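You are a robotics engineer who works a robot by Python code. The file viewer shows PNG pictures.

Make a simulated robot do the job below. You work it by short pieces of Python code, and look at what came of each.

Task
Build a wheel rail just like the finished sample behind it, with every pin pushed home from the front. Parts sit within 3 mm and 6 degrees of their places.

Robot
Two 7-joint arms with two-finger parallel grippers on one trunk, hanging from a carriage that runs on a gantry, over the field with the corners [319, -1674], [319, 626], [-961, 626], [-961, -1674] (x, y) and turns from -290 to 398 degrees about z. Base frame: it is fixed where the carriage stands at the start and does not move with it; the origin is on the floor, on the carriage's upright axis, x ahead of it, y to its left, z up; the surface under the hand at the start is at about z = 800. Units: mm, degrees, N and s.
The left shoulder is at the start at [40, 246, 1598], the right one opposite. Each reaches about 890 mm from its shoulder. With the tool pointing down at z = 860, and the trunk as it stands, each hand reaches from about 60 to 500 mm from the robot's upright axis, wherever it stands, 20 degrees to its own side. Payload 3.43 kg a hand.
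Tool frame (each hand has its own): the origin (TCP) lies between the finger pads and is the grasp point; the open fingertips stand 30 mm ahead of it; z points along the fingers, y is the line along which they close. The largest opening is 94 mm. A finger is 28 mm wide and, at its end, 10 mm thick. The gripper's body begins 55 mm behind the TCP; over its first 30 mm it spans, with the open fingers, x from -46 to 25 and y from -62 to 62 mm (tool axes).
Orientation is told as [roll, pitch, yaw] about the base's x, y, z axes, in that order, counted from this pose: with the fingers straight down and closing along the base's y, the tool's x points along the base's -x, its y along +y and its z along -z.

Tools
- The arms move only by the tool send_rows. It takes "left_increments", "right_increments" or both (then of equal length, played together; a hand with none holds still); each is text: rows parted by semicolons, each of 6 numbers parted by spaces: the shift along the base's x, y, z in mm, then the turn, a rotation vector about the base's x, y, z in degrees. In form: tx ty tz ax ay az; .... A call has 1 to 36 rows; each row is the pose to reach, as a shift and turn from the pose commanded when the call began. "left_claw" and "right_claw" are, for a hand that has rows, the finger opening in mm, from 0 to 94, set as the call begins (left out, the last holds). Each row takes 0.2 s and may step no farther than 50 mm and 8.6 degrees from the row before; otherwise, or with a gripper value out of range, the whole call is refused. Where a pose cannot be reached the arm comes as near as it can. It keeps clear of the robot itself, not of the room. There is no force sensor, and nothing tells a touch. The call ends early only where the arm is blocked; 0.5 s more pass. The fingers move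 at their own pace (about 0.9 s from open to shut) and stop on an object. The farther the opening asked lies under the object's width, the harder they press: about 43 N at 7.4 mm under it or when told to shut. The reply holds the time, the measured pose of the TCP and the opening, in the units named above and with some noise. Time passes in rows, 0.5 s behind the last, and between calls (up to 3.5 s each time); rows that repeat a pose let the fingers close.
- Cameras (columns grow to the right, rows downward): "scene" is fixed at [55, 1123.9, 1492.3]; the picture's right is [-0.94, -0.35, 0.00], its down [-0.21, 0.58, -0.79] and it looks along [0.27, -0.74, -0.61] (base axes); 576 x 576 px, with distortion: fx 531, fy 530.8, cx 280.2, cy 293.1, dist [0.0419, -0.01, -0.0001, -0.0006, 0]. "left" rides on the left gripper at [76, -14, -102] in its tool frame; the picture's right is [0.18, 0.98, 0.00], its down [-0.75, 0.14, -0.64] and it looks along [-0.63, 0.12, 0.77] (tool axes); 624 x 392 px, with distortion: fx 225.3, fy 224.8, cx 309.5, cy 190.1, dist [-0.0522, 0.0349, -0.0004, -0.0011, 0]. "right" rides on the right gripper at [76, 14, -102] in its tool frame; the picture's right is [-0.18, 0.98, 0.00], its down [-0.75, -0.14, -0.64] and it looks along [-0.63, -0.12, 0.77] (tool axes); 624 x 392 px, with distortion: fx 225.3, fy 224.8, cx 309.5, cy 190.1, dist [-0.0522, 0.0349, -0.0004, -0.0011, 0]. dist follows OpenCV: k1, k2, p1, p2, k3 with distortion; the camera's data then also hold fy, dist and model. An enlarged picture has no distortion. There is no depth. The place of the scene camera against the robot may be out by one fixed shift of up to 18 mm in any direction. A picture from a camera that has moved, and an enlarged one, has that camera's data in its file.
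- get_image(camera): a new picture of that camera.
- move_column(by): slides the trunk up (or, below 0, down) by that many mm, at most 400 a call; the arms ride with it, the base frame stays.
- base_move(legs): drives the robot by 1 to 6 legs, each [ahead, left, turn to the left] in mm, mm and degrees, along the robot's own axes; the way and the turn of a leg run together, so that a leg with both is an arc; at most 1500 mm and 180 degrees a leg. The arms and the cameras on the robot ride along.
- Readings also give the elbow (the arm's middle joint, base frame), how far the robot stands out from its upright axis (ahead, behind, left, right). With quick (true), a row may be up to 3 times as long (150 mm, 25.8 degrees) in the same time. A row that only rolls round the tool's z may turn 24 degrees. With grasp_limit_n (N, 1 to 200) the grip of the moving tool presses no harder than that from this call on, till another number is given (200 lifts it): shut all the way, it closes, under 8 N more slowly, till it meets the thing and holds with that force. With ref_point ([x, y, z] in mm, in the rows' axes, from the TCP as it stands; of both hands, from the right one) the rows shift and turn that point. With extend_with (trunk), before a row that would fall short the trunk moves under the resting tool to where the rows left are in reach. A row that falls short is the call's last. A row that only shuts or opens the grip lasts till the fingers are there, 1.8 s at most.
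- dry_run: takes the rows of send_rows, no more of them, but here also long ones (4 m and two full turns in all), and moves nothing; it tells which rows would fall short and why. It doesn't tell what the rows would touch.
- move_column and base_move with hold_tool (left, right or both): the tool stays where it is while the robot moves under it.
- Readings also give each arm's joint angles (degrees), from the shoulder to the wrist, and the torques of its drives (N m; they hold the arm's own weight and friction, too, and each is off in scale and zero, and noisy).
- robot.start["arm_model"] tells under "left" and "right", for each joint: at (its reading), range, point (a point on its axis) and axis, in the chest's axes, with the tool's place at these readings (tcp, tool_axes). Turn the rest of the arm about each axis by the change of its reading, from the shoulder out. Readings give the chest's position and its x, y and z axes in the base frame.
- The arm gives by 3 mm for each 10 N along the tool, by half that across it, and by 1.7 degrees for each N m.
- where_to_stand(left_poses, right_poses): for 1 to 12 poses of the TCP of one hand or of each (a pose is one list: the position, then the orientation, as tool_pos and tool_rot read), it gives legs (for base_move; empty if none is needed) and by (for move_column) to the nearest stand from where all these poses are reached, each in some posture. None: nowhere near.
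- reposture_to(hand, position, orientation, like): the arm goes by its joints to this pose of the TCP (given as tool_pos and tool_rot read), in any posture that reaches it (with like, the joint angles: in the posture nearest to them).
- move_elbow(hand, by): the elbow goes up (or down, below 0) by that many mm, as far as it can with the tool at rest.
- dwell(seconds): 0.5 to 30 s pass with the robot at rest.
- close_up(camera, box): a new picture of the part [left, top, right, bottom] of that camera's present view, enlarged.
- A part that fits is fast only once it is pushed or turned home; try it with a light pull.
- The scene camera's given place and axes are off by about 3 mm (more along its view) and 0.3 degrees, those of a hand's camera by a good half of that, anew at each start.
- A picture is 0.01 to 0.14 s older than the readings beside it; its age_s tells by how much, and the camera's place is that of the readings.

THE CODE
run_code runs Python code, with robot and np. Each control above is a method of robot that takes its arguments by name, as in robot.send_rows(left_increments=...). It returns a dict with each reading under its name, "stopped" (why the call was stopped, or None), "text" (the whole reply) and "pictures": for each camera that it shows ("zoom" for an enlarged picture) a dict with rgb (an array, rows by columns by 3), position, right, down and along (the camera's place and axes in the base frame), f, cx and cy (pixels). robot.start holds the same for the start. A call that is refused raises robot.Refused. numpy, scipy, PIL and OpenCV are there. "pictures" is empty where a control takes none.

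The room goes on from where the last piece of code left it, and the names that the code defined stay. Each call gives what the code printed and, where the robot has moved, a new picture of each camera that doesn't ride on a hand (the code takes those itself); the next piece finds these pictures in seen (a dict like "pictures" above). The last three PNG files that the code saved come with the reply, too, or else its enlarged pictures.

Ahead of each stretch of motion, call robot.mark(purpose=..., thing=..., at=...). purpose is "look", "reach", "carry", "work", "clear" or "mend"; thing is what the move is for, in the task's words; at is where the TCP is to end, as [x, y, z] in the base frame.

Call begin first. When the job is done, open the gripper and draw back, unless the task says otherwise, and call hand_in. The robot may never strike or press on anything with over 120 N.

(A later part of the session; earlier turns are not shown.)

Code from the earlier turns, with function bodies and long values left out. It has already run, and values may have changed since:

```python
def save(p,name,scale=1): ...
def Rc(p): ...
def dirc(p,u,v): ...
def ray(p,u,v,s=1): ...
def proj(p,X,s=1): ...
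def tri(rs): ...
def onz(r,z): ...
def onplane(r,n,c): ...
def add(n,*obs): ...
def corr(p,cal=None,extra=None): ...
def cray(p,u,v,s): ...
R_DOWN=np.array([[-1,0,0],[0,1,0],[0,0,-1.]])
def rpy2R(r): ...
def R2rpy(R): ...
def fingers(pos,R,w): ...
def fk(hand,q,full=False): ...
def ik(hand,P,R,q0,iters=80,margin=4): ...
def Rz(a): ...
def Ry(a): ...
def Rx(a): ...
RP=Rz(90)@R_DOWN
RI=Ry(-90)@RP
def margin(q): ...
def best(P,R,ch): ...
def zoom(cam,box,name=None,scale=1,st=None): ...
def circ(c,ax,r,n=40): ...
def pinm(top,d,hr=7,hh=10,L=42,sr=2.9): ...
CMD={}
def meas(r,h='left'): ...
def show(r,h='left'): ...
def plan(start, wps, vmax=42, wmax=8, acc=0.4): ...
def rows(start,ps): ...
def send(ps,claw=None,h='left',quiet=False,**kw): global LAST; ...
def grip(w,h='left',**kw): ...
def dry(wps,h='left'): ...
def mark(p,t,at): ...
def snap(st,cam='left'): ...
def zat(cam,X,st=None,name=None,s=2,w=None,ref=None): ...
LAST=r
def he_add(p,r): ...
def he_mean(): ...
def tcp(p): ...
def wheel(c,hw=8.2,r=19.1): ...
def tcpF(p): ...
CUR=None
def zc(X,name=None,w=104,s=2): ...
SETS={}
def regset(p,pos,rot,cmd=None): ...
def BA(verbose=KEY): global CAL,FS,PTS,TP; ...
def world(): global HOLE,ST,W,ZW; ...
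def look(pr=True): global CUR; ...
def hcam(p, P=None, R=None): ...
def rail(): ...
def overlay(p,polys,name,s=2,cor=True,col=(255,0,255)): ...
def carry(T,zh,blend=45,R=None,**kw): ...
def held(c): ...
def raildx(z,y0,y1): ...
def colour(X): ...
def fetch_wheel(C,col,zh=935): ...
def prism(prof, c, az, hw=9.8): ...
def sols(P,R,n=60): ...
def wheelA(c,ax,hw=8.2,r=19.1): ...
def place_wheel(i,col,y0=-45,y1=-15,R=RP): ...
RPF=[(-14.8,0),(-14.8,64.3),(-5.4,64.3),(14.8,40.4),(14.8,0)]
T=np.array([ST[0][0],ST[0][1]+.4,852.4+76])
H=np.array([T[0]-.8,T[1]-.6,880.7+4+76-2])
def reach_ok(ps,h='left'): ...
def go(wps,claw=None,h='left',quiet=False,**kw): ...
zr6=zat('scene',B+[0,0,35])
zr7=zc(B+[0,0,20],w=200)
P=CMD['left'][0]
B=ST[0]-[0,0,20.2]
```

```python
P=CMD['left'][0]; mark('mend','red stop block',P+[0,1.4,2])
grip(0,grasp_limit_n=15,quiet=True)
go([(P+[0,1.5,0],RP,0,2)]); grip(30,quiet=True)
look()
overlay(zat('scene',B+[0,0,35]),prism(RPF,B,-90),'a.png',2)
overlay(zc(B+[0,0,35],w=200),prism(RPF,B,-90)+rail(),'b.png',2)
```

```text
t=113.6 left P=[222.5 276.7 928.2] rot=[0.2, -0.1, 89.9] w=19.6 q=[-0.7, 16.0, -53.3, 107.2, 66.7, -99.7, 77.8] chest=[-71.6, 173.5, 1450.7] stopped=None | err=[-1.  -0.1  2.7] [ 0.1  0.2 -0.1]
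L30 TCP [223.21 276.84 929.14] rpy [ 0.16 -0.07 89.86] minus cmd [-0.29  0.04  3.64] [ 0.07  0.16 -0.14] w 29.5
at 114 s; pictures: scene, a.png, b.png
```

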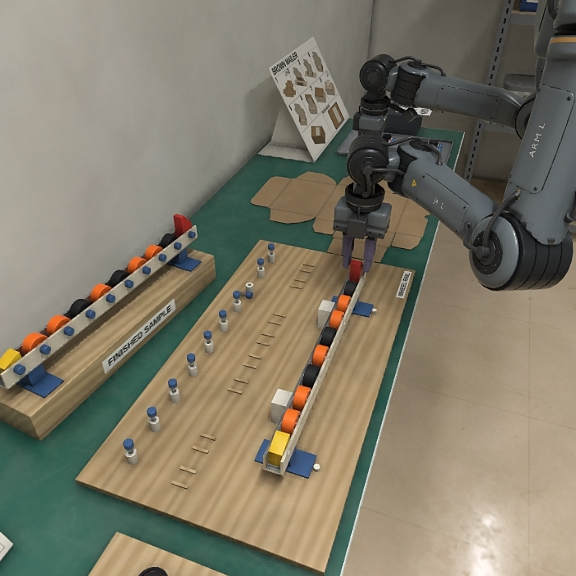

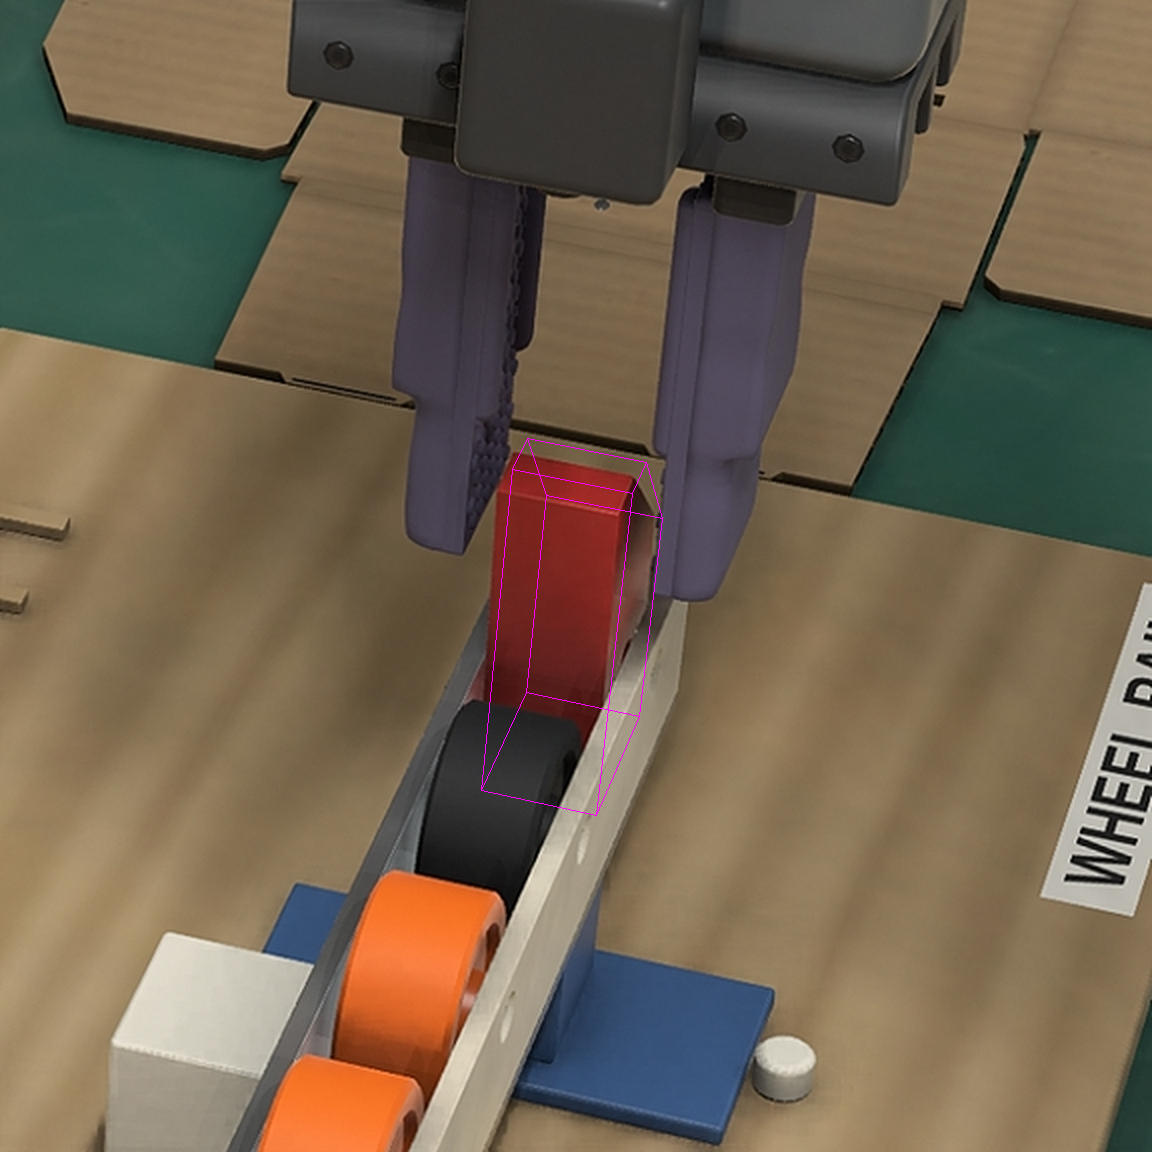

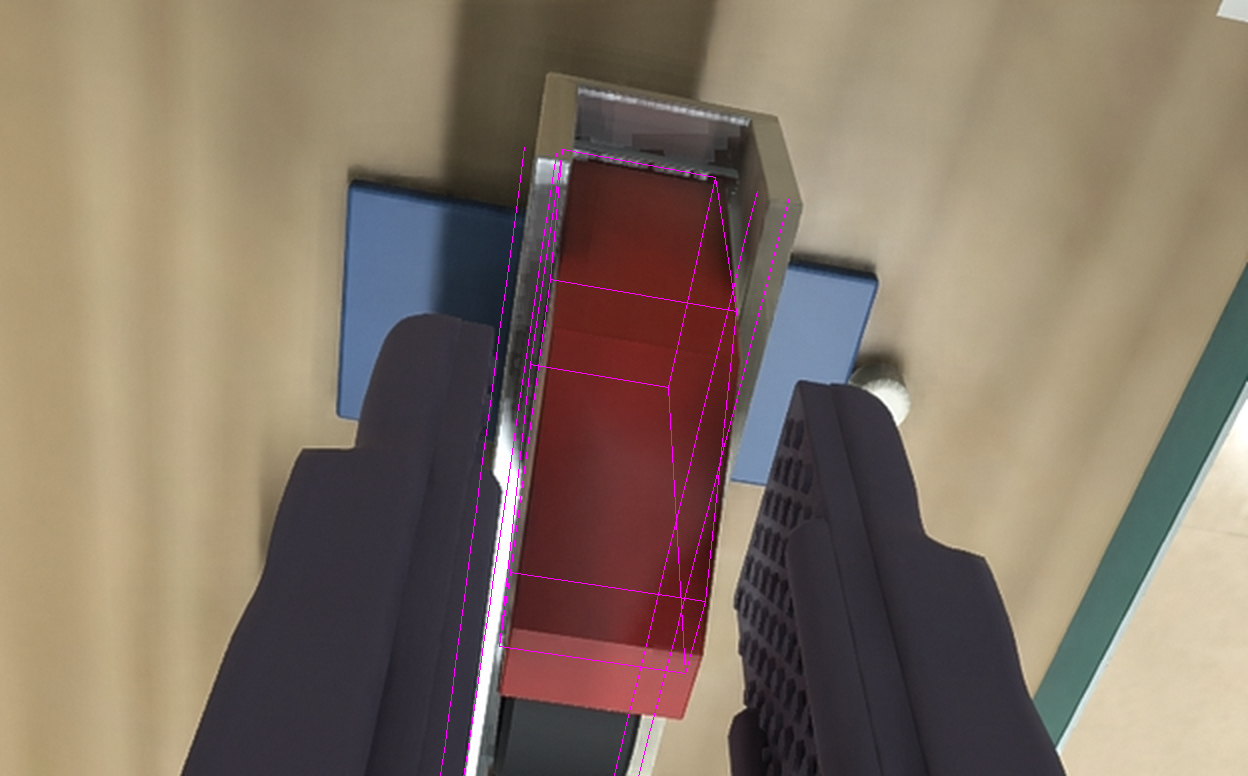

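```python
z=zc([224,259,858],w=70); save(z,'a.png',2)
im=np.clip((z['rgb']/255.)**.55*255,0,255).astype(np.uint8); save(im,'b.png',2)
zs12=zat('scene',[224,275,885],w=60); save(zs12,'c.png',2)
zf=z
```

```text
at 114 s; pictures: a.png, b.png, c.png
```

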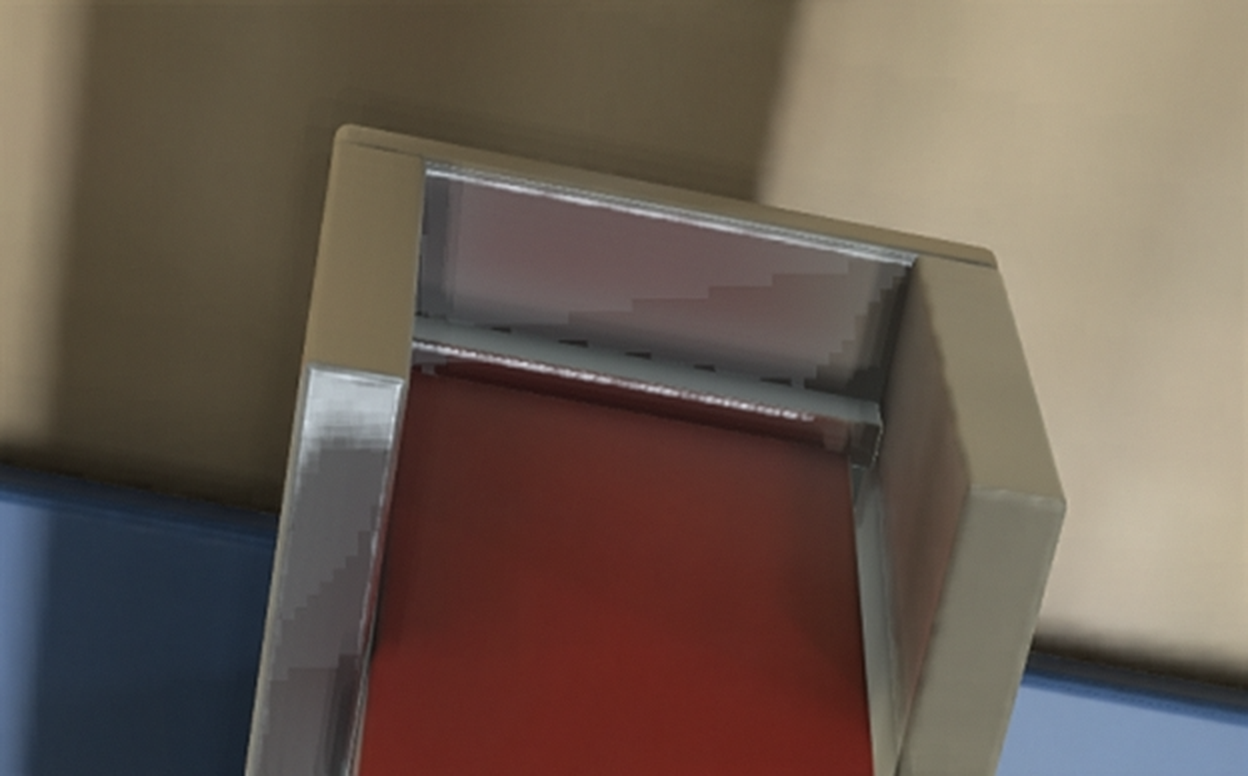

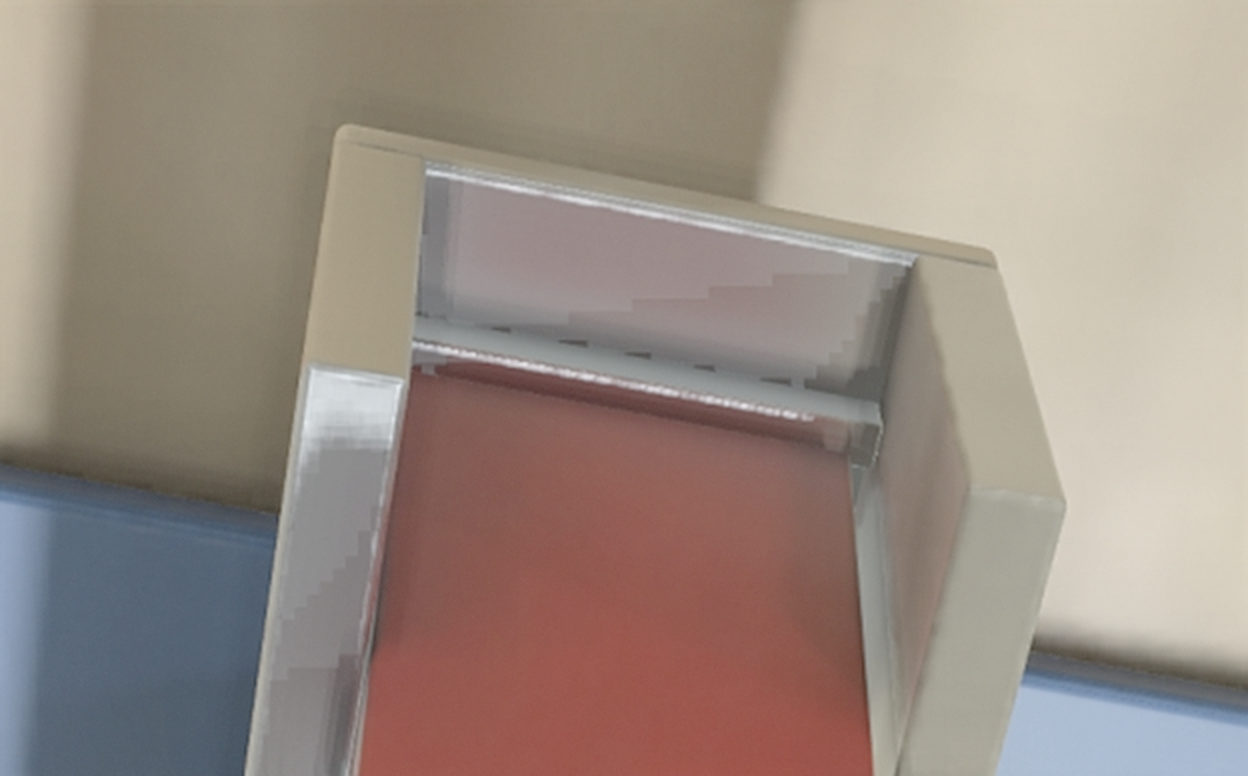

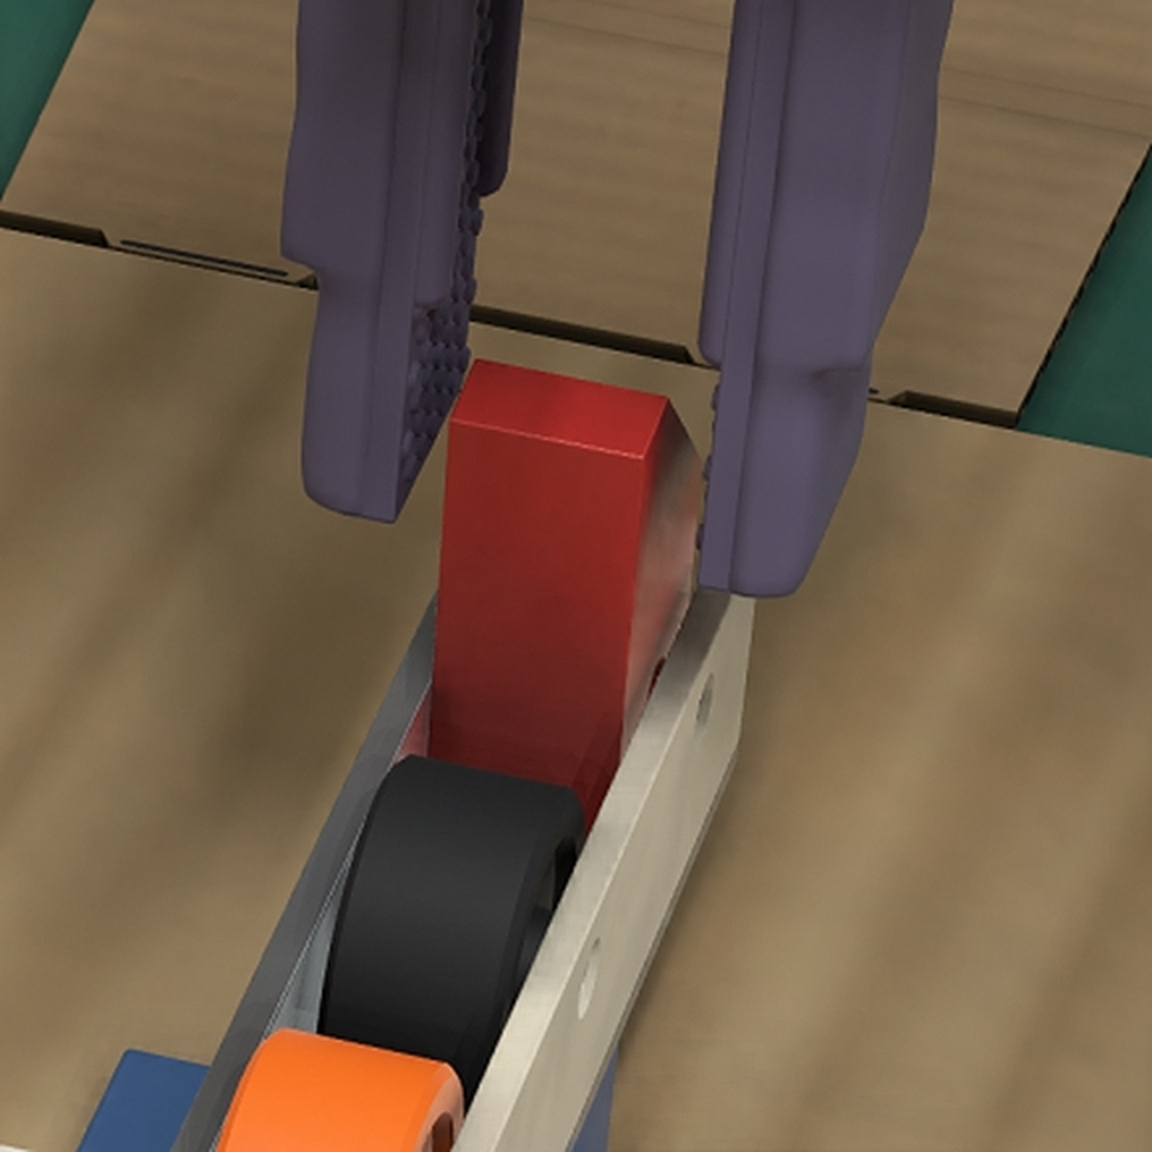

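```python
P=CMD['left'][0]; mark('mend','red stop block',P+[0,1.6,2])
grip(0,grasp_limit_n=25,quiet=True)
go([(P+[-.3,1.7,0],RP,0,2)]); grip(30,quiet=True)
look(); B=np.array([224,275.65,852.4])
overlay(zat('scene',B+[0,0,35]),prism(RPF,B,-90),'a.png',1.5)
z=zc([224,259,858],w=70); save(z,'b.png',1.5)
```

```text
t=116.3 left P=[225.4 278.4 928. ] rot=[0.2, 0.1, 89.9] w=19.3 q=[-0.9, 16.0, -52.9, 107.3, 66.7, -99.8, 77.5] chest=[-71.5, 173.5, 1450.7] stopped=None | err=[ 2.2 -0.1  2.5] [-0.1  0.2 -0.1]
L31 TCP [225.11 278.62 927.95] rpy [ 0.08  0.05 89.82] minus cmd [1.91 0.12 2.45] [-0.05  0.08 -0.18] w 30.4
at 117 s; pictures: scene, a.png, b.png
```

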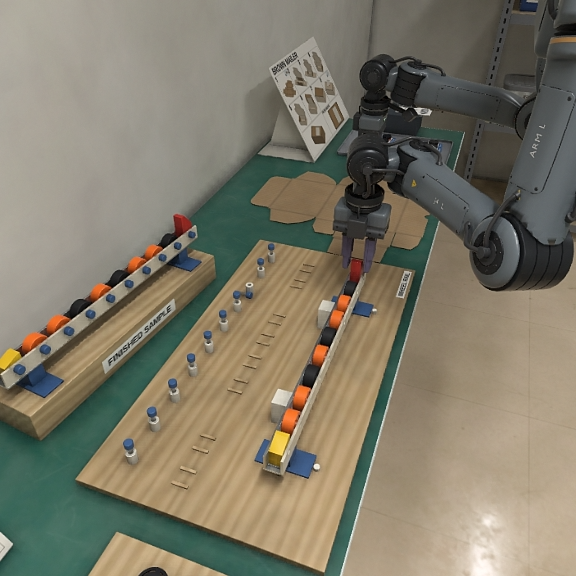

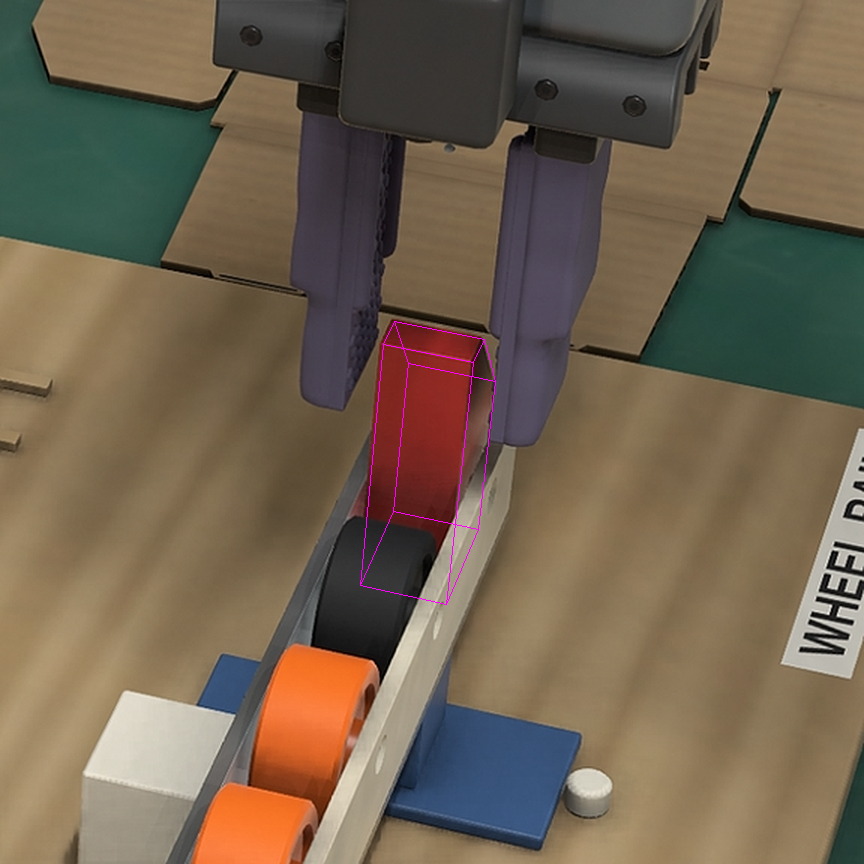

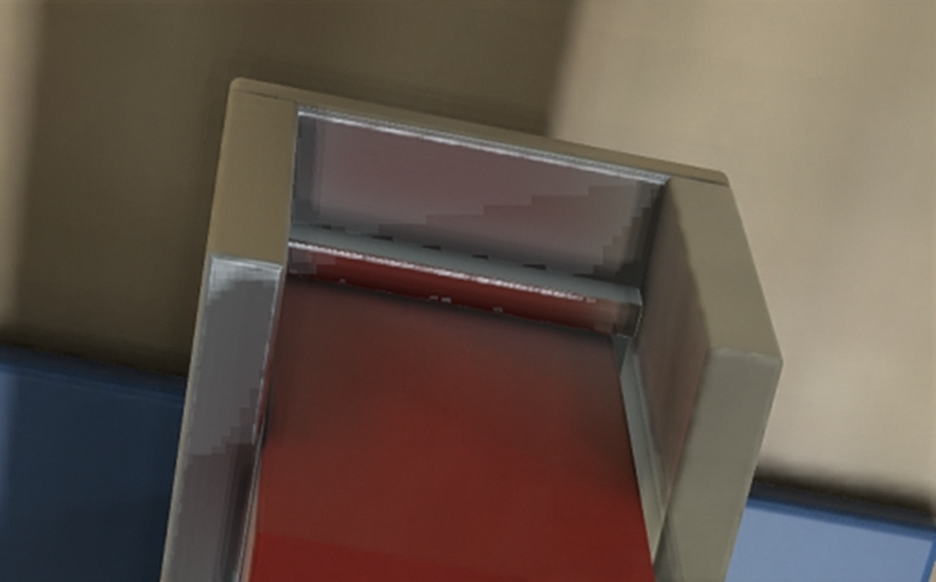

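```python
def world2():
    global HOLE,PIN
    a,b=PTS['fw1o'],PTS['fw2o']; m=(a+b)/2; m[1]=(PTS['fw1o'][1]+PTS['fw1i'][1]+PTS['bw1i'][1]+PTS['bw1o'][1]+PTS['fw2o'][1]+PTS['fw2i'][1]+PTS['bw2i'][1]+PTS['bw2o'][1])/8; d=(b-a)/np.linalg.norm(b-a)
    HOLE=[np.r_[(m+d*48*(i-4.5))[:2],PTS['h0'][2]] for i in range(10)]
    PIN={k:PTS['pin0']+(PTS['pin9']-PTS['pin0'])*k/9 for k in range(10)}
world2(); print(HOLE[0],HOLE[9],PIN[0],PIN[9],[PTS['pin%d'%k]-PIN[k] for k in(1,3,4,7,8)])
E0=np.array([.4,.1,2.3]); T=PIN[0]+[0,0,22.3]; mark('reach','first pin',T); P=CMD['left'][0]
go([([P[0],P[1],962],None,10),([300,250,955],RP,40),([T[0],T[1],915],RP,22),(T-E0+[0,0,14],RP,4),(T-E0,RP,0,10)],claw=26); look()
z=zc(PIN[0],w=104); overlay(z,pinm(PIN[0],[0,0,-1]),'a.png',2)
zz=zat('scene',PIN[0]+[0,0,30]); S=SETS[CUR['set']]; overlay(zz,pinm(PIN[0],[0,0,-1])+fingers(S['P'],S['R'],27.5),'b.png',2)
```

```text
[209.56 275.62 872.6 ] [209.85 707.62 872.6 ] [434.29 203.17 856.59] [434.11 761.25 856.58] [array([-0.27,  0.03, -0.08]), array([-0.08,  0.27,  0.03]), array([-0.25,  0.09,  0.02]), array([ 0.1 ,  0.02, -0.08]), array([ 0.06,  0.25, -0.04])]
t=120.9 left P=[434.3 203.2 880.7] rot=[-0.1, 0.1, 89.9] w=26.5 q=[20.5, -10.6, -23.5, 59.2, 7.9, -81.9, 107.5] chest=[-71.5, 173.5, 1450.3] stopped=None | err=[0.41 0.13 4.11] [-0.1 -0.1 -0.1]
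L32 TCP [433.92 202.85 880.4 ] rpy [-0.19  0.05 89.9 ] minus cmd [ 0.03 -0.23  3.81] [-0.05 -0.19 -0.1 ] w 26.5
at 121 s; pictures: scene, a.png, b.png
```

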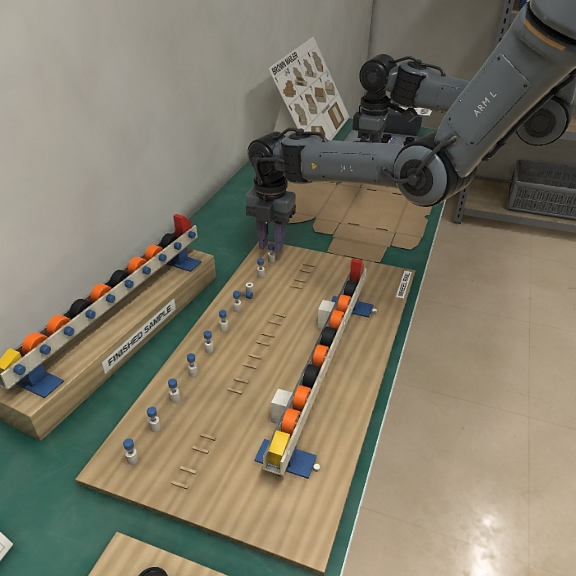

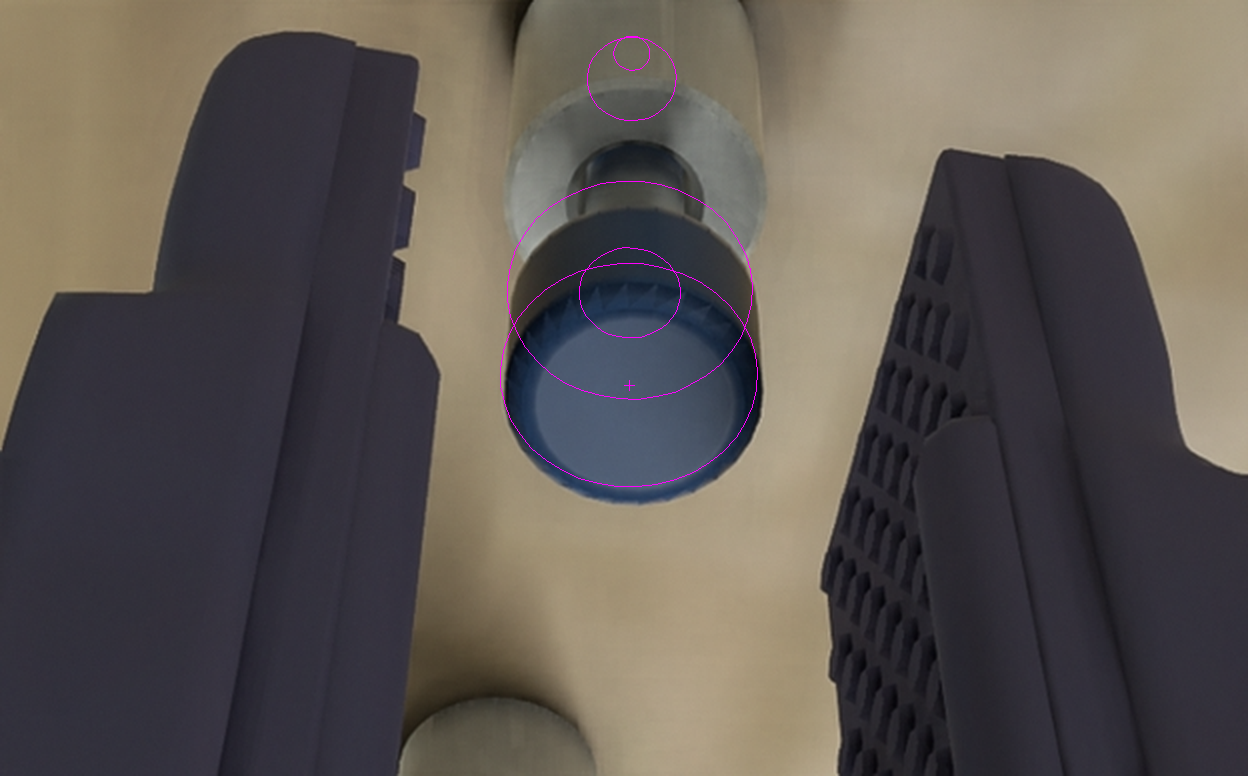

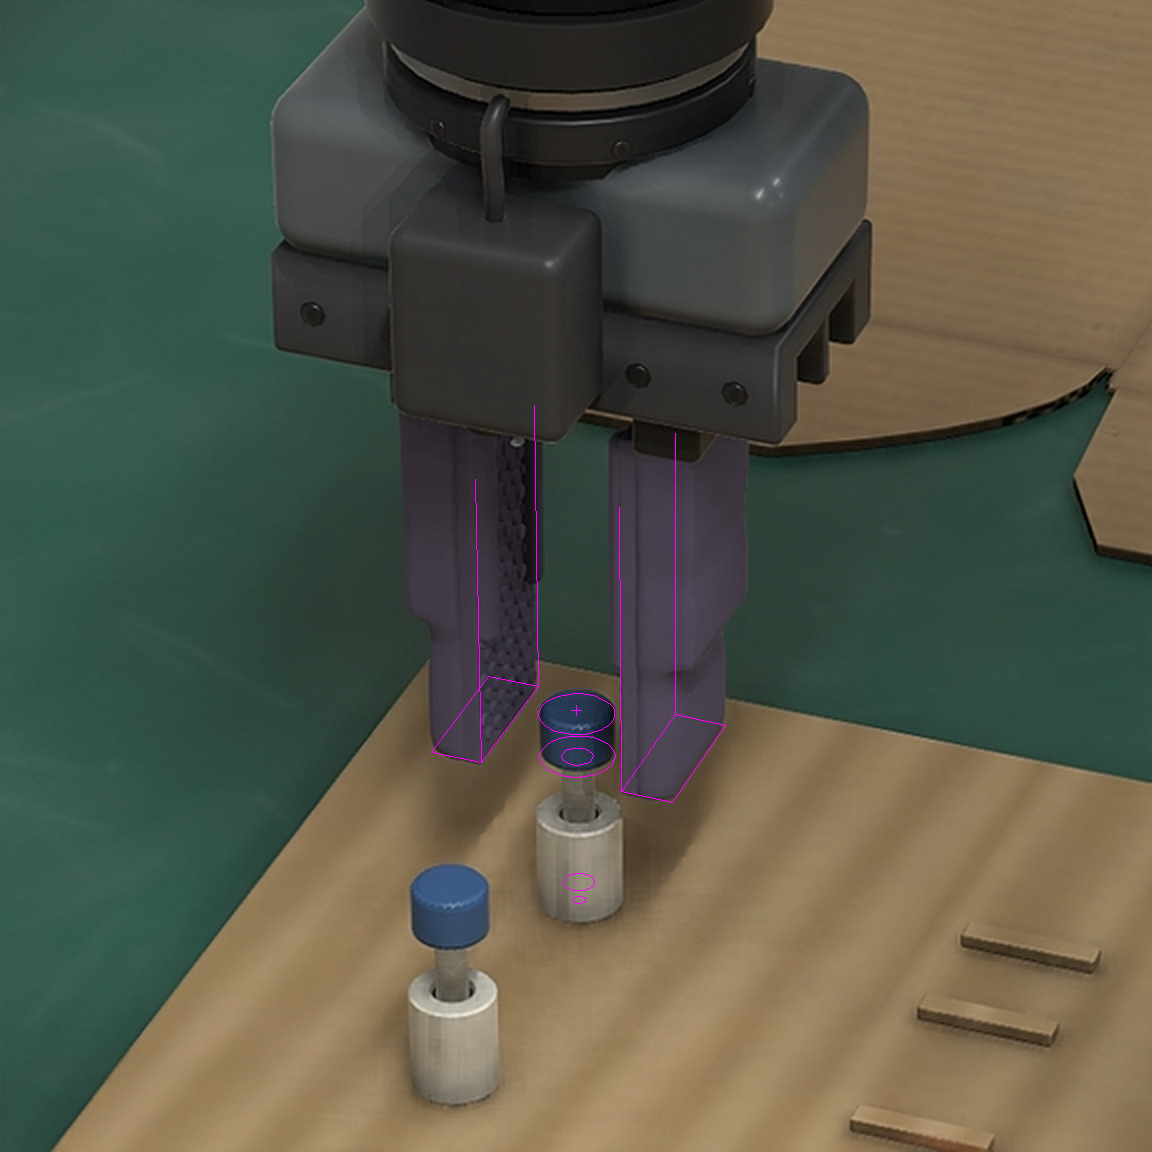

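```python
P=CMD['left'][0]; CMD0=CMD['left']
send([(P+[0,.5,-1],RP)],0,grasp_limit_n=200)
def pin_path(i,P,EI,gap=6):
    y=HOLE[i][1]; H=np.array([HOLE[i][0]-65-gap,y,HOLE[i][2]])-EI; up=12 if i<2 else 0
    ym=lambda t: P[1]+(y-P[1])*t
    return [(P+[0,0,26],RP,0,16),(P+[0,0,42],RP,12),([300,ym(.55),960+up],Ry(-35)@RP,40),([190,ym(.95),950+up],Ry(-68)@RP,30),([H[0]-6,y,912+up],RI,22),(H+[-5,0,4],RI,4,20),(H,RI,0,8)]
EI=np.array([.4,.1,2.3]); wps=pin_path(0,CMD['left'][0],EI); ps=plan(CMD['left'],wps); print(len(ps),reach_ok(ps))
for Pp,Rr in ps: print(Pp,Pp+Rr@[0,0,65])
```

```text
t=121.7 left P=[434.2 203.6 878.4] rot=[-0.1, 0.1, 89.9] w=12.7 q=[20.6, -10.7, -23.3, 58.8, 7.9, -81.6, 107.4] chest=[-71.4, 173.5, 1450.3] stopped=None | err=[0.31 0.03 2.81] [-0.1 -0.1 -0.1]
19 (True, 'every row is in reach')
[433.89 203.57 883.71] [433.89 203.57 818.71]
[433.89 203.57 899.45] [433.89 203.57 834.45]
[428.4  205.2  919.17] [428.4  205.2  854.17]
[408.95 210.96 927.73] [416.33 210.96 863.15]
[378.84 219.87 939.96] [395.   219.87 877.  ]
[348.74 228.78 952.19] [373.36 228.78 892.04]
[320.83 236.98 962.72] [353.45 236.98 906.5 ]
[293.37 244.72 968.26] [333.39 244.72 917.03]
[264.08 252.61 968.71] [310.74 252.61 923.45]
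[237.54 259.56 966.32] [289.95 259.56 927.88]
[213.21 265.89 963.97] [270.39 265.89 933.06]
[192.36 270.27 959.03] [253.24 270.27 936.24]
[165.55 273.54 945.93] [228.97 273.54 931.69]
[146.44 274.73 933.06] [211.19 274.73 927.4 ]
[138.01 275.25 923.53] [203.01 275.25 923.53]
[132.63 275.58 904.85] [197.63 275.58 904.85]
[132.94 275.54 885.28] [197.94 275.54 885.28]
[134.01 275.52 874.5 ] [199.01 275.52 874.5 ]
[138.16 275.52 870.3 ] [203.16 275.52 870.3 ]
at 122 s; pictures: scene
```

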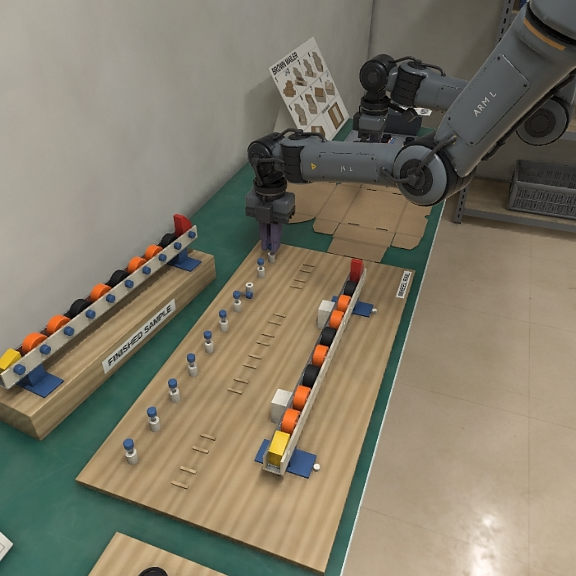

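```python
def pin_path(i,P,EI,gap=6):
    y=HOLE[i][1]; H=np.array([HOLE[i][0]-65-gap,y,HOLE[i][2]])-EI; up=12 if i<2 else 0
    ym=lambda t: P[1]+(y-P[1])*t
    return [(P+[0,0,26],RP,0,16),(P+[0,0,50],RP,12),([300,ym(.55),960+up],Ry(-35)@RP,40),([190,ym(.95),950+up],Ry(-68)@RP,30),([H[0]-7,y,912+up],RI,22),(H+[-7,0,1],RI,5,20),(H,RI,0,7)]
mark('carry','first pin',HOLE[0]-[71,0,0])
go(pin_path(0,CMD['left'][0],EI)); look(); save(CUR,'c.png',2)
S=SETS[CUR['set']]
def holem(i,r=3.3): return [circ(HOLE[i],[1,0,0],r),[HOLE[i]]]
zp1=zc(HOLE[0]-[15,0,0],w=104); overlay(zp1,pinm(held([0,0,22.7]),S['R'][:,2])+holem(0)+rail(),'a.png',2)
zp2=zat('scene',HOLE[0]-[25,0,0],w=70); overlay(zp2,pinm(held([0,0,22.7]),S['R'][:,2])+holem(0),'b.png',2)
```

```text
left hand would fall short: row 10, 11, 12, 13, 14, 15, 16, 17, 18, 19, 20 (row 10: joint 5 at its end (1 is at the shoulder); short by 22.0 mm and 6.0 degrees; another posture of the arm reaches the last pose; with extend_with the robot looks for a place from which the rows are in reach)
Traceback (most recent call last):
  File "code60", line 7, in <module>
    go(pin_path(0,CMD['left'][0],EI)); look(); save(CUR,'c.png',2)
    ~~^^^^^^^^^^^^^^^^^^^^^^^^^^^^^^^
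  File "code51", line 7, in go
    if not ok: print(t); raise RuntimeError('not in reach, nothing moved')
                         ^^^^^^^^^^^^^^^^^^^^^^^^^^^^^^^^^^^^^^^^^^^^^^^^^
RuntimeError: not in reach, nothing moved
at 122 s; pictures: scene
```

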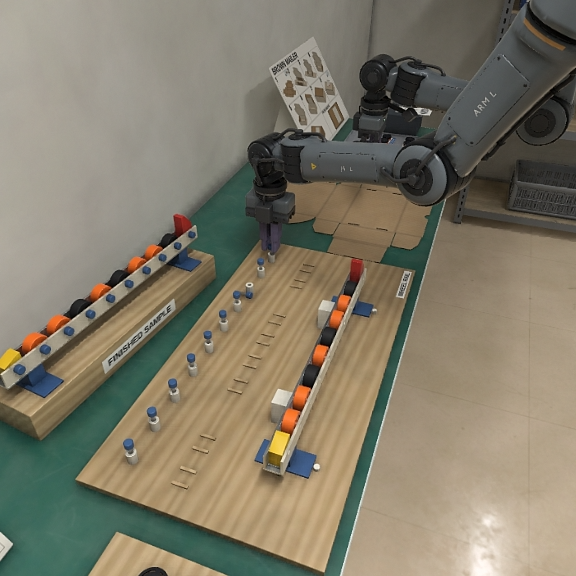

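```python
def pin_path(i,P,EI,gap=6,v=0):
    y=HOLE[i][1]; H=np.array([HOLE[i][0]-65-gap,y,HOLE[i][2]])-EI; up=10 if i<2 else 0
    ym=lambda t: P[1]+(y-P[1])*t
    mid={0:[([300,ym(.55),960+up],Ry(-35)@RP,40),([190,ym(.95),950+up],Ry(-68)@RP,30)],
         1:[([330,ym(.6),950+up],Ry(-50)@RP,40),([200,ym(1),942+up],Ry(-80)@RP,30)],
         2:[([350,ym(.7),945+up],Ry(-60)@RP,40),([210,ym(1),942+up],Ry(-85)@RP,30)],
         3:[([320,max(ym(.6),320),945],Ry(-45)@RP,40),([190,max(y,345),932],Ry(-80)@RP,30)],
         4:[([330,max(ym(.6),320),940],Ry(-55)@RP,40),([160,max(y,345),925],Ry(-88)@RP,30)]}[v]
    return [(P+[0,0,26],RP,0,16),(P+[0,0,50],RP,12)]+mid+[([H[0]-7,y,912+(up if v<3 else -12)],RI,22),(H+[-7,0,1],RI,5,20),(H,RI,0,7)]
for v in range(5):
    ps=plan(CMD['left'],pin_path(0,CMD['left'][0],EI,v=v)); print(v,len(ps),reach_ok(ps))
```

```text
0 20 (True, 'every row is in reach')
1 20 (True, 'every row is in reach')
2 21 (True, 'every row is in reach')
3 19 (True, 'every row is in reach')
4 20 (True, 'every row is in reach')
at 122 s; pictures: scene
```

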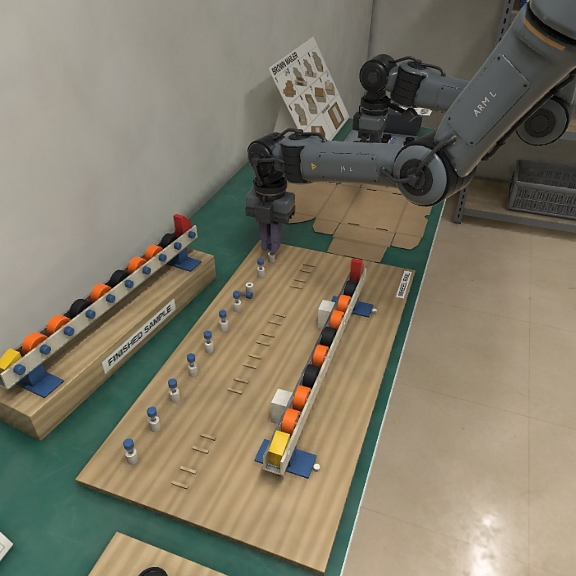

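```python
mark('carry','first pin',HOLE[0]-[71,0,0])
go(pin_path(0,CMD['left'][0],EI,v=1)); look(); save(CUR,'c.png',2)
S=SETS[CUR['set']]
def holem(i,r=3.3): return [circ(HOLE[i],[1,0,0],r),[HOLE[i]]]
zp1=zc(HOLE[0]-[15,0,0],w=104); overlay(zp1,pinm(held([0,0,22.7]),S['R'][:,2])+holem(0)+rail(),'a.png',2)
zp2=zat('scene',HOLE[0]-[25,0,0],w=70); overlay(zp2,pinm(held([0,0,22.7]),S['R'][:,2])+holem(0),'b.png',2)
```

```text
t=126.2 left P=[140.4 275.8 873.4] rot=[-90.0, -0.2, 89.9] w=12.7 q=[-24.2, 4.1, -55.1, 58.7, 74.1, 37.6, 127.4] chest=[-71.5, 173.5, 1451.1] stopped=None | err=[2.24 0.28 3.1 ] [ 0.2 -0.  -0.1]
L33 TCP [139.65 275.55 873.4 ] rpy [-90.02  -0.29  89.93] minus cmd [1.48 0.03 3.1 ] [ 0.29 -0.02 -0.07] w 12.7
at 126 s; pictures: scene, c.png, a.png, b.png
```

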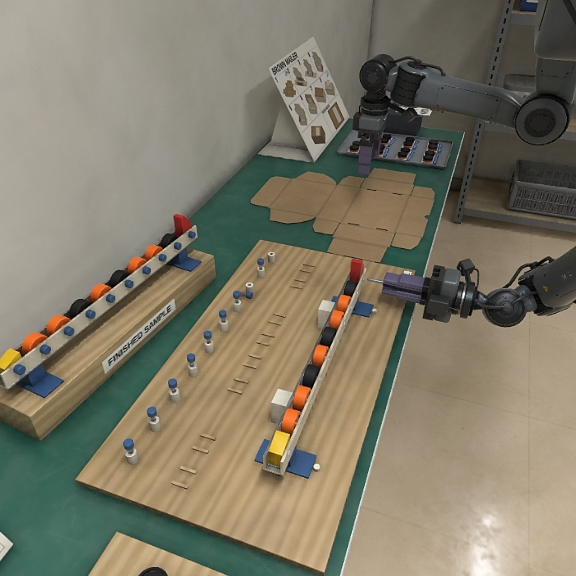

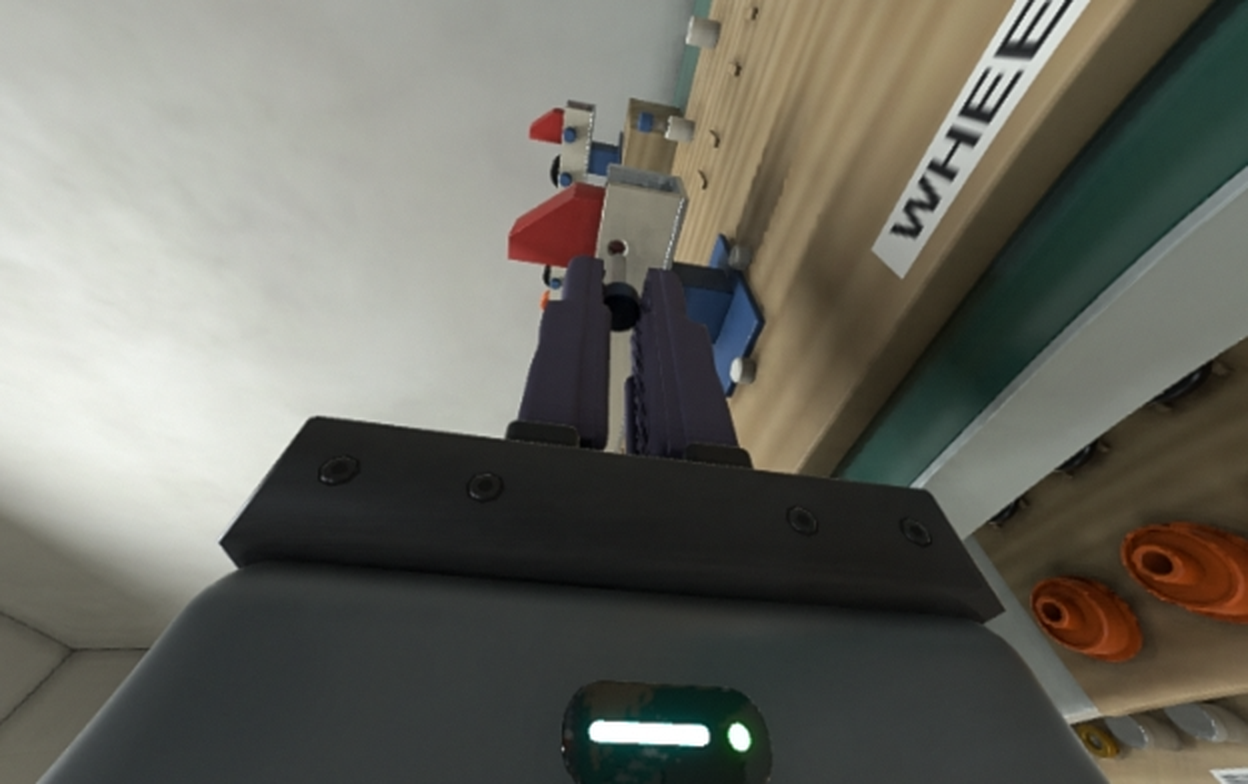

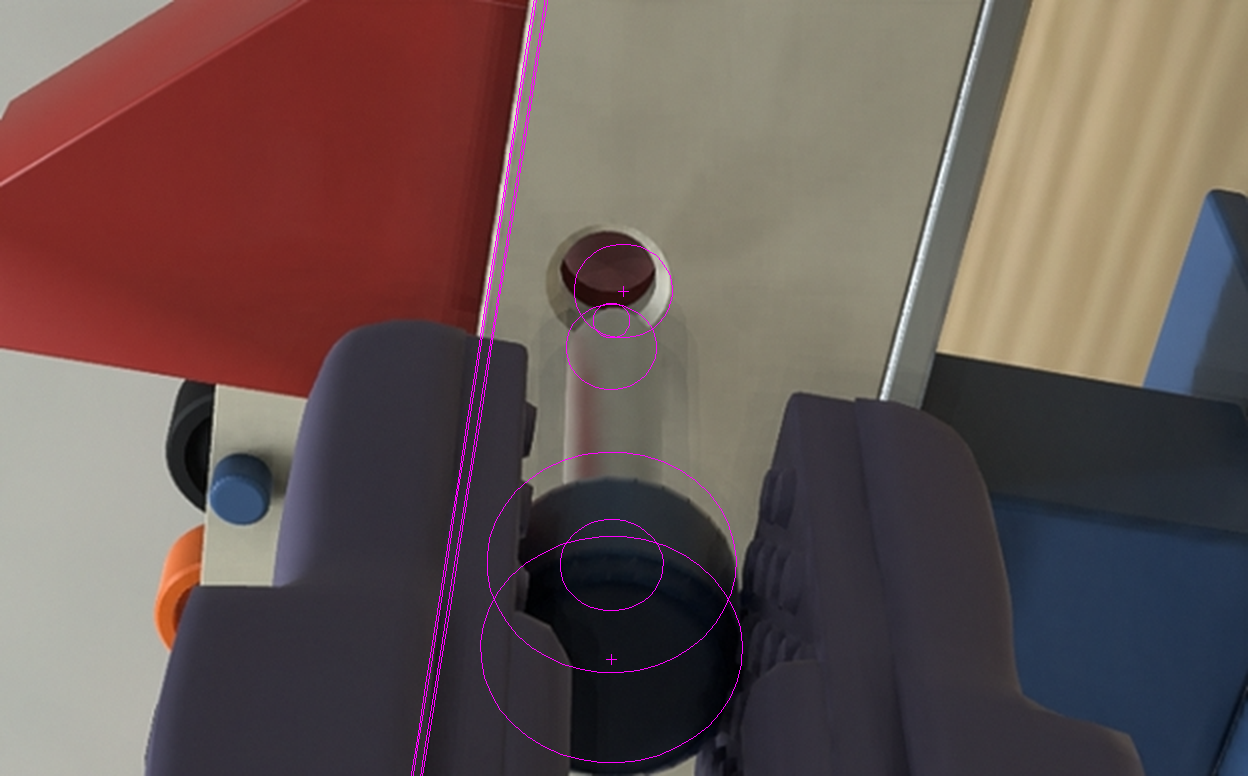

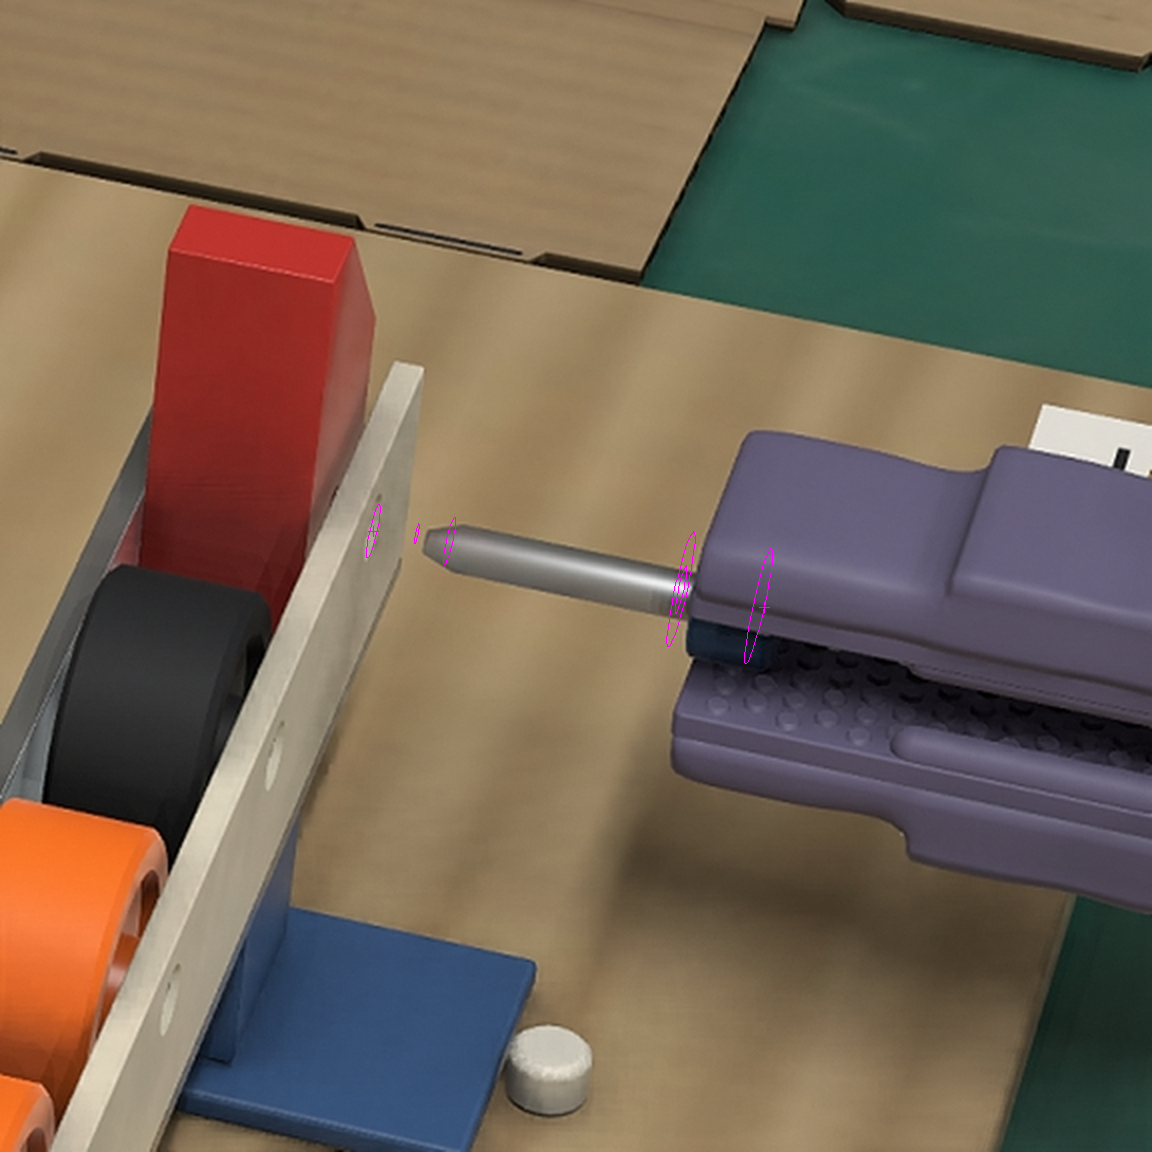

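```python
def shifted(z,X,u,v,s=2):
    # hand camera moved across its ray so that X shows at (u,v)
    q=hcam(z); o,d=ray(q,u,v,s); e=(X-o)-d*((X-o)@d); q=dict(q); q['position']=o+e; return q,e
q,e=shifted(zp1,HOLE[0],608,284); print('hand shift',e)
tip,res=tri([ray(q,612,333,2),cray(zp2,426,545,2)]); print('tip',tip,res,'hole-tip',HOLE[0]-tip,'tool',S['R'].T@(tip-S['P']-e))
b,res=tri([ray(q,612,575,2),cray(zp2,690,596,2)]); print('base',b,res,tip-b)
print(onplane(cray(zp2,426,545,2),[0,0,1],HOLE[0]))
```

```text
hand shift [-0.19  0.25 -1.08]
tip [203.   275.97 872.33] [0.09392494292059785, 0.09392494292069944] hole-tip [ 6.56 -0.35  0.27] tool [-0.24  0.02 63.54]
base [171.12 275.57 872.51] [0.2457901810546959, 0.2457901810546145] [31.88  0.4  -0.18]
[202.98 276.19 872.6 ]
at 126 s; pictures: none, as the robot has not moved
```

```python
P=CMD['left'][0]; P0=P+[0,-.35,.3]; mark('work','first pin',HOLE[0]-[33,0,0])
go([(P0+[3,0,0],RI,1,5),(P0+[22,0,0],RI,0,7)]); look(); print(LAST['left_joint torques'])
zp2=zat('scene',HOLE[0]-[10,0,0],w=70); save(zp2,'a.png',1.5)
zp1=zc(HOLE[0]-[10,0,0],w=104); save(zp1,'b.png',1.5)
```

```text
t=127.4 left P=[159.1 275.7 873.5] rot=[-90.0, -0.2, 89.8] w=12.7 q=[-23.7, 4.2, -52.4, 61.0, 69.5, 37.9, 124.0] chest=[-71.8, 173.5, 1451.0] stopped=None | err=[-1.06  0.53  2.9 ] [ 0.2 -0.  -0.2]
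L34 TCP [158.53 275.69 873.73] rpy [-90.01  -0.26  89.85] minus cmd [-1.63  0.52  3.13] [ 0.26 -0.01 -0.15] w 12.7
[-1.11, -4.24, -1.28, 5.95, 0.96, 0.58, -0.03]
at 127 s; pictures: scene, a.png, b.png
```

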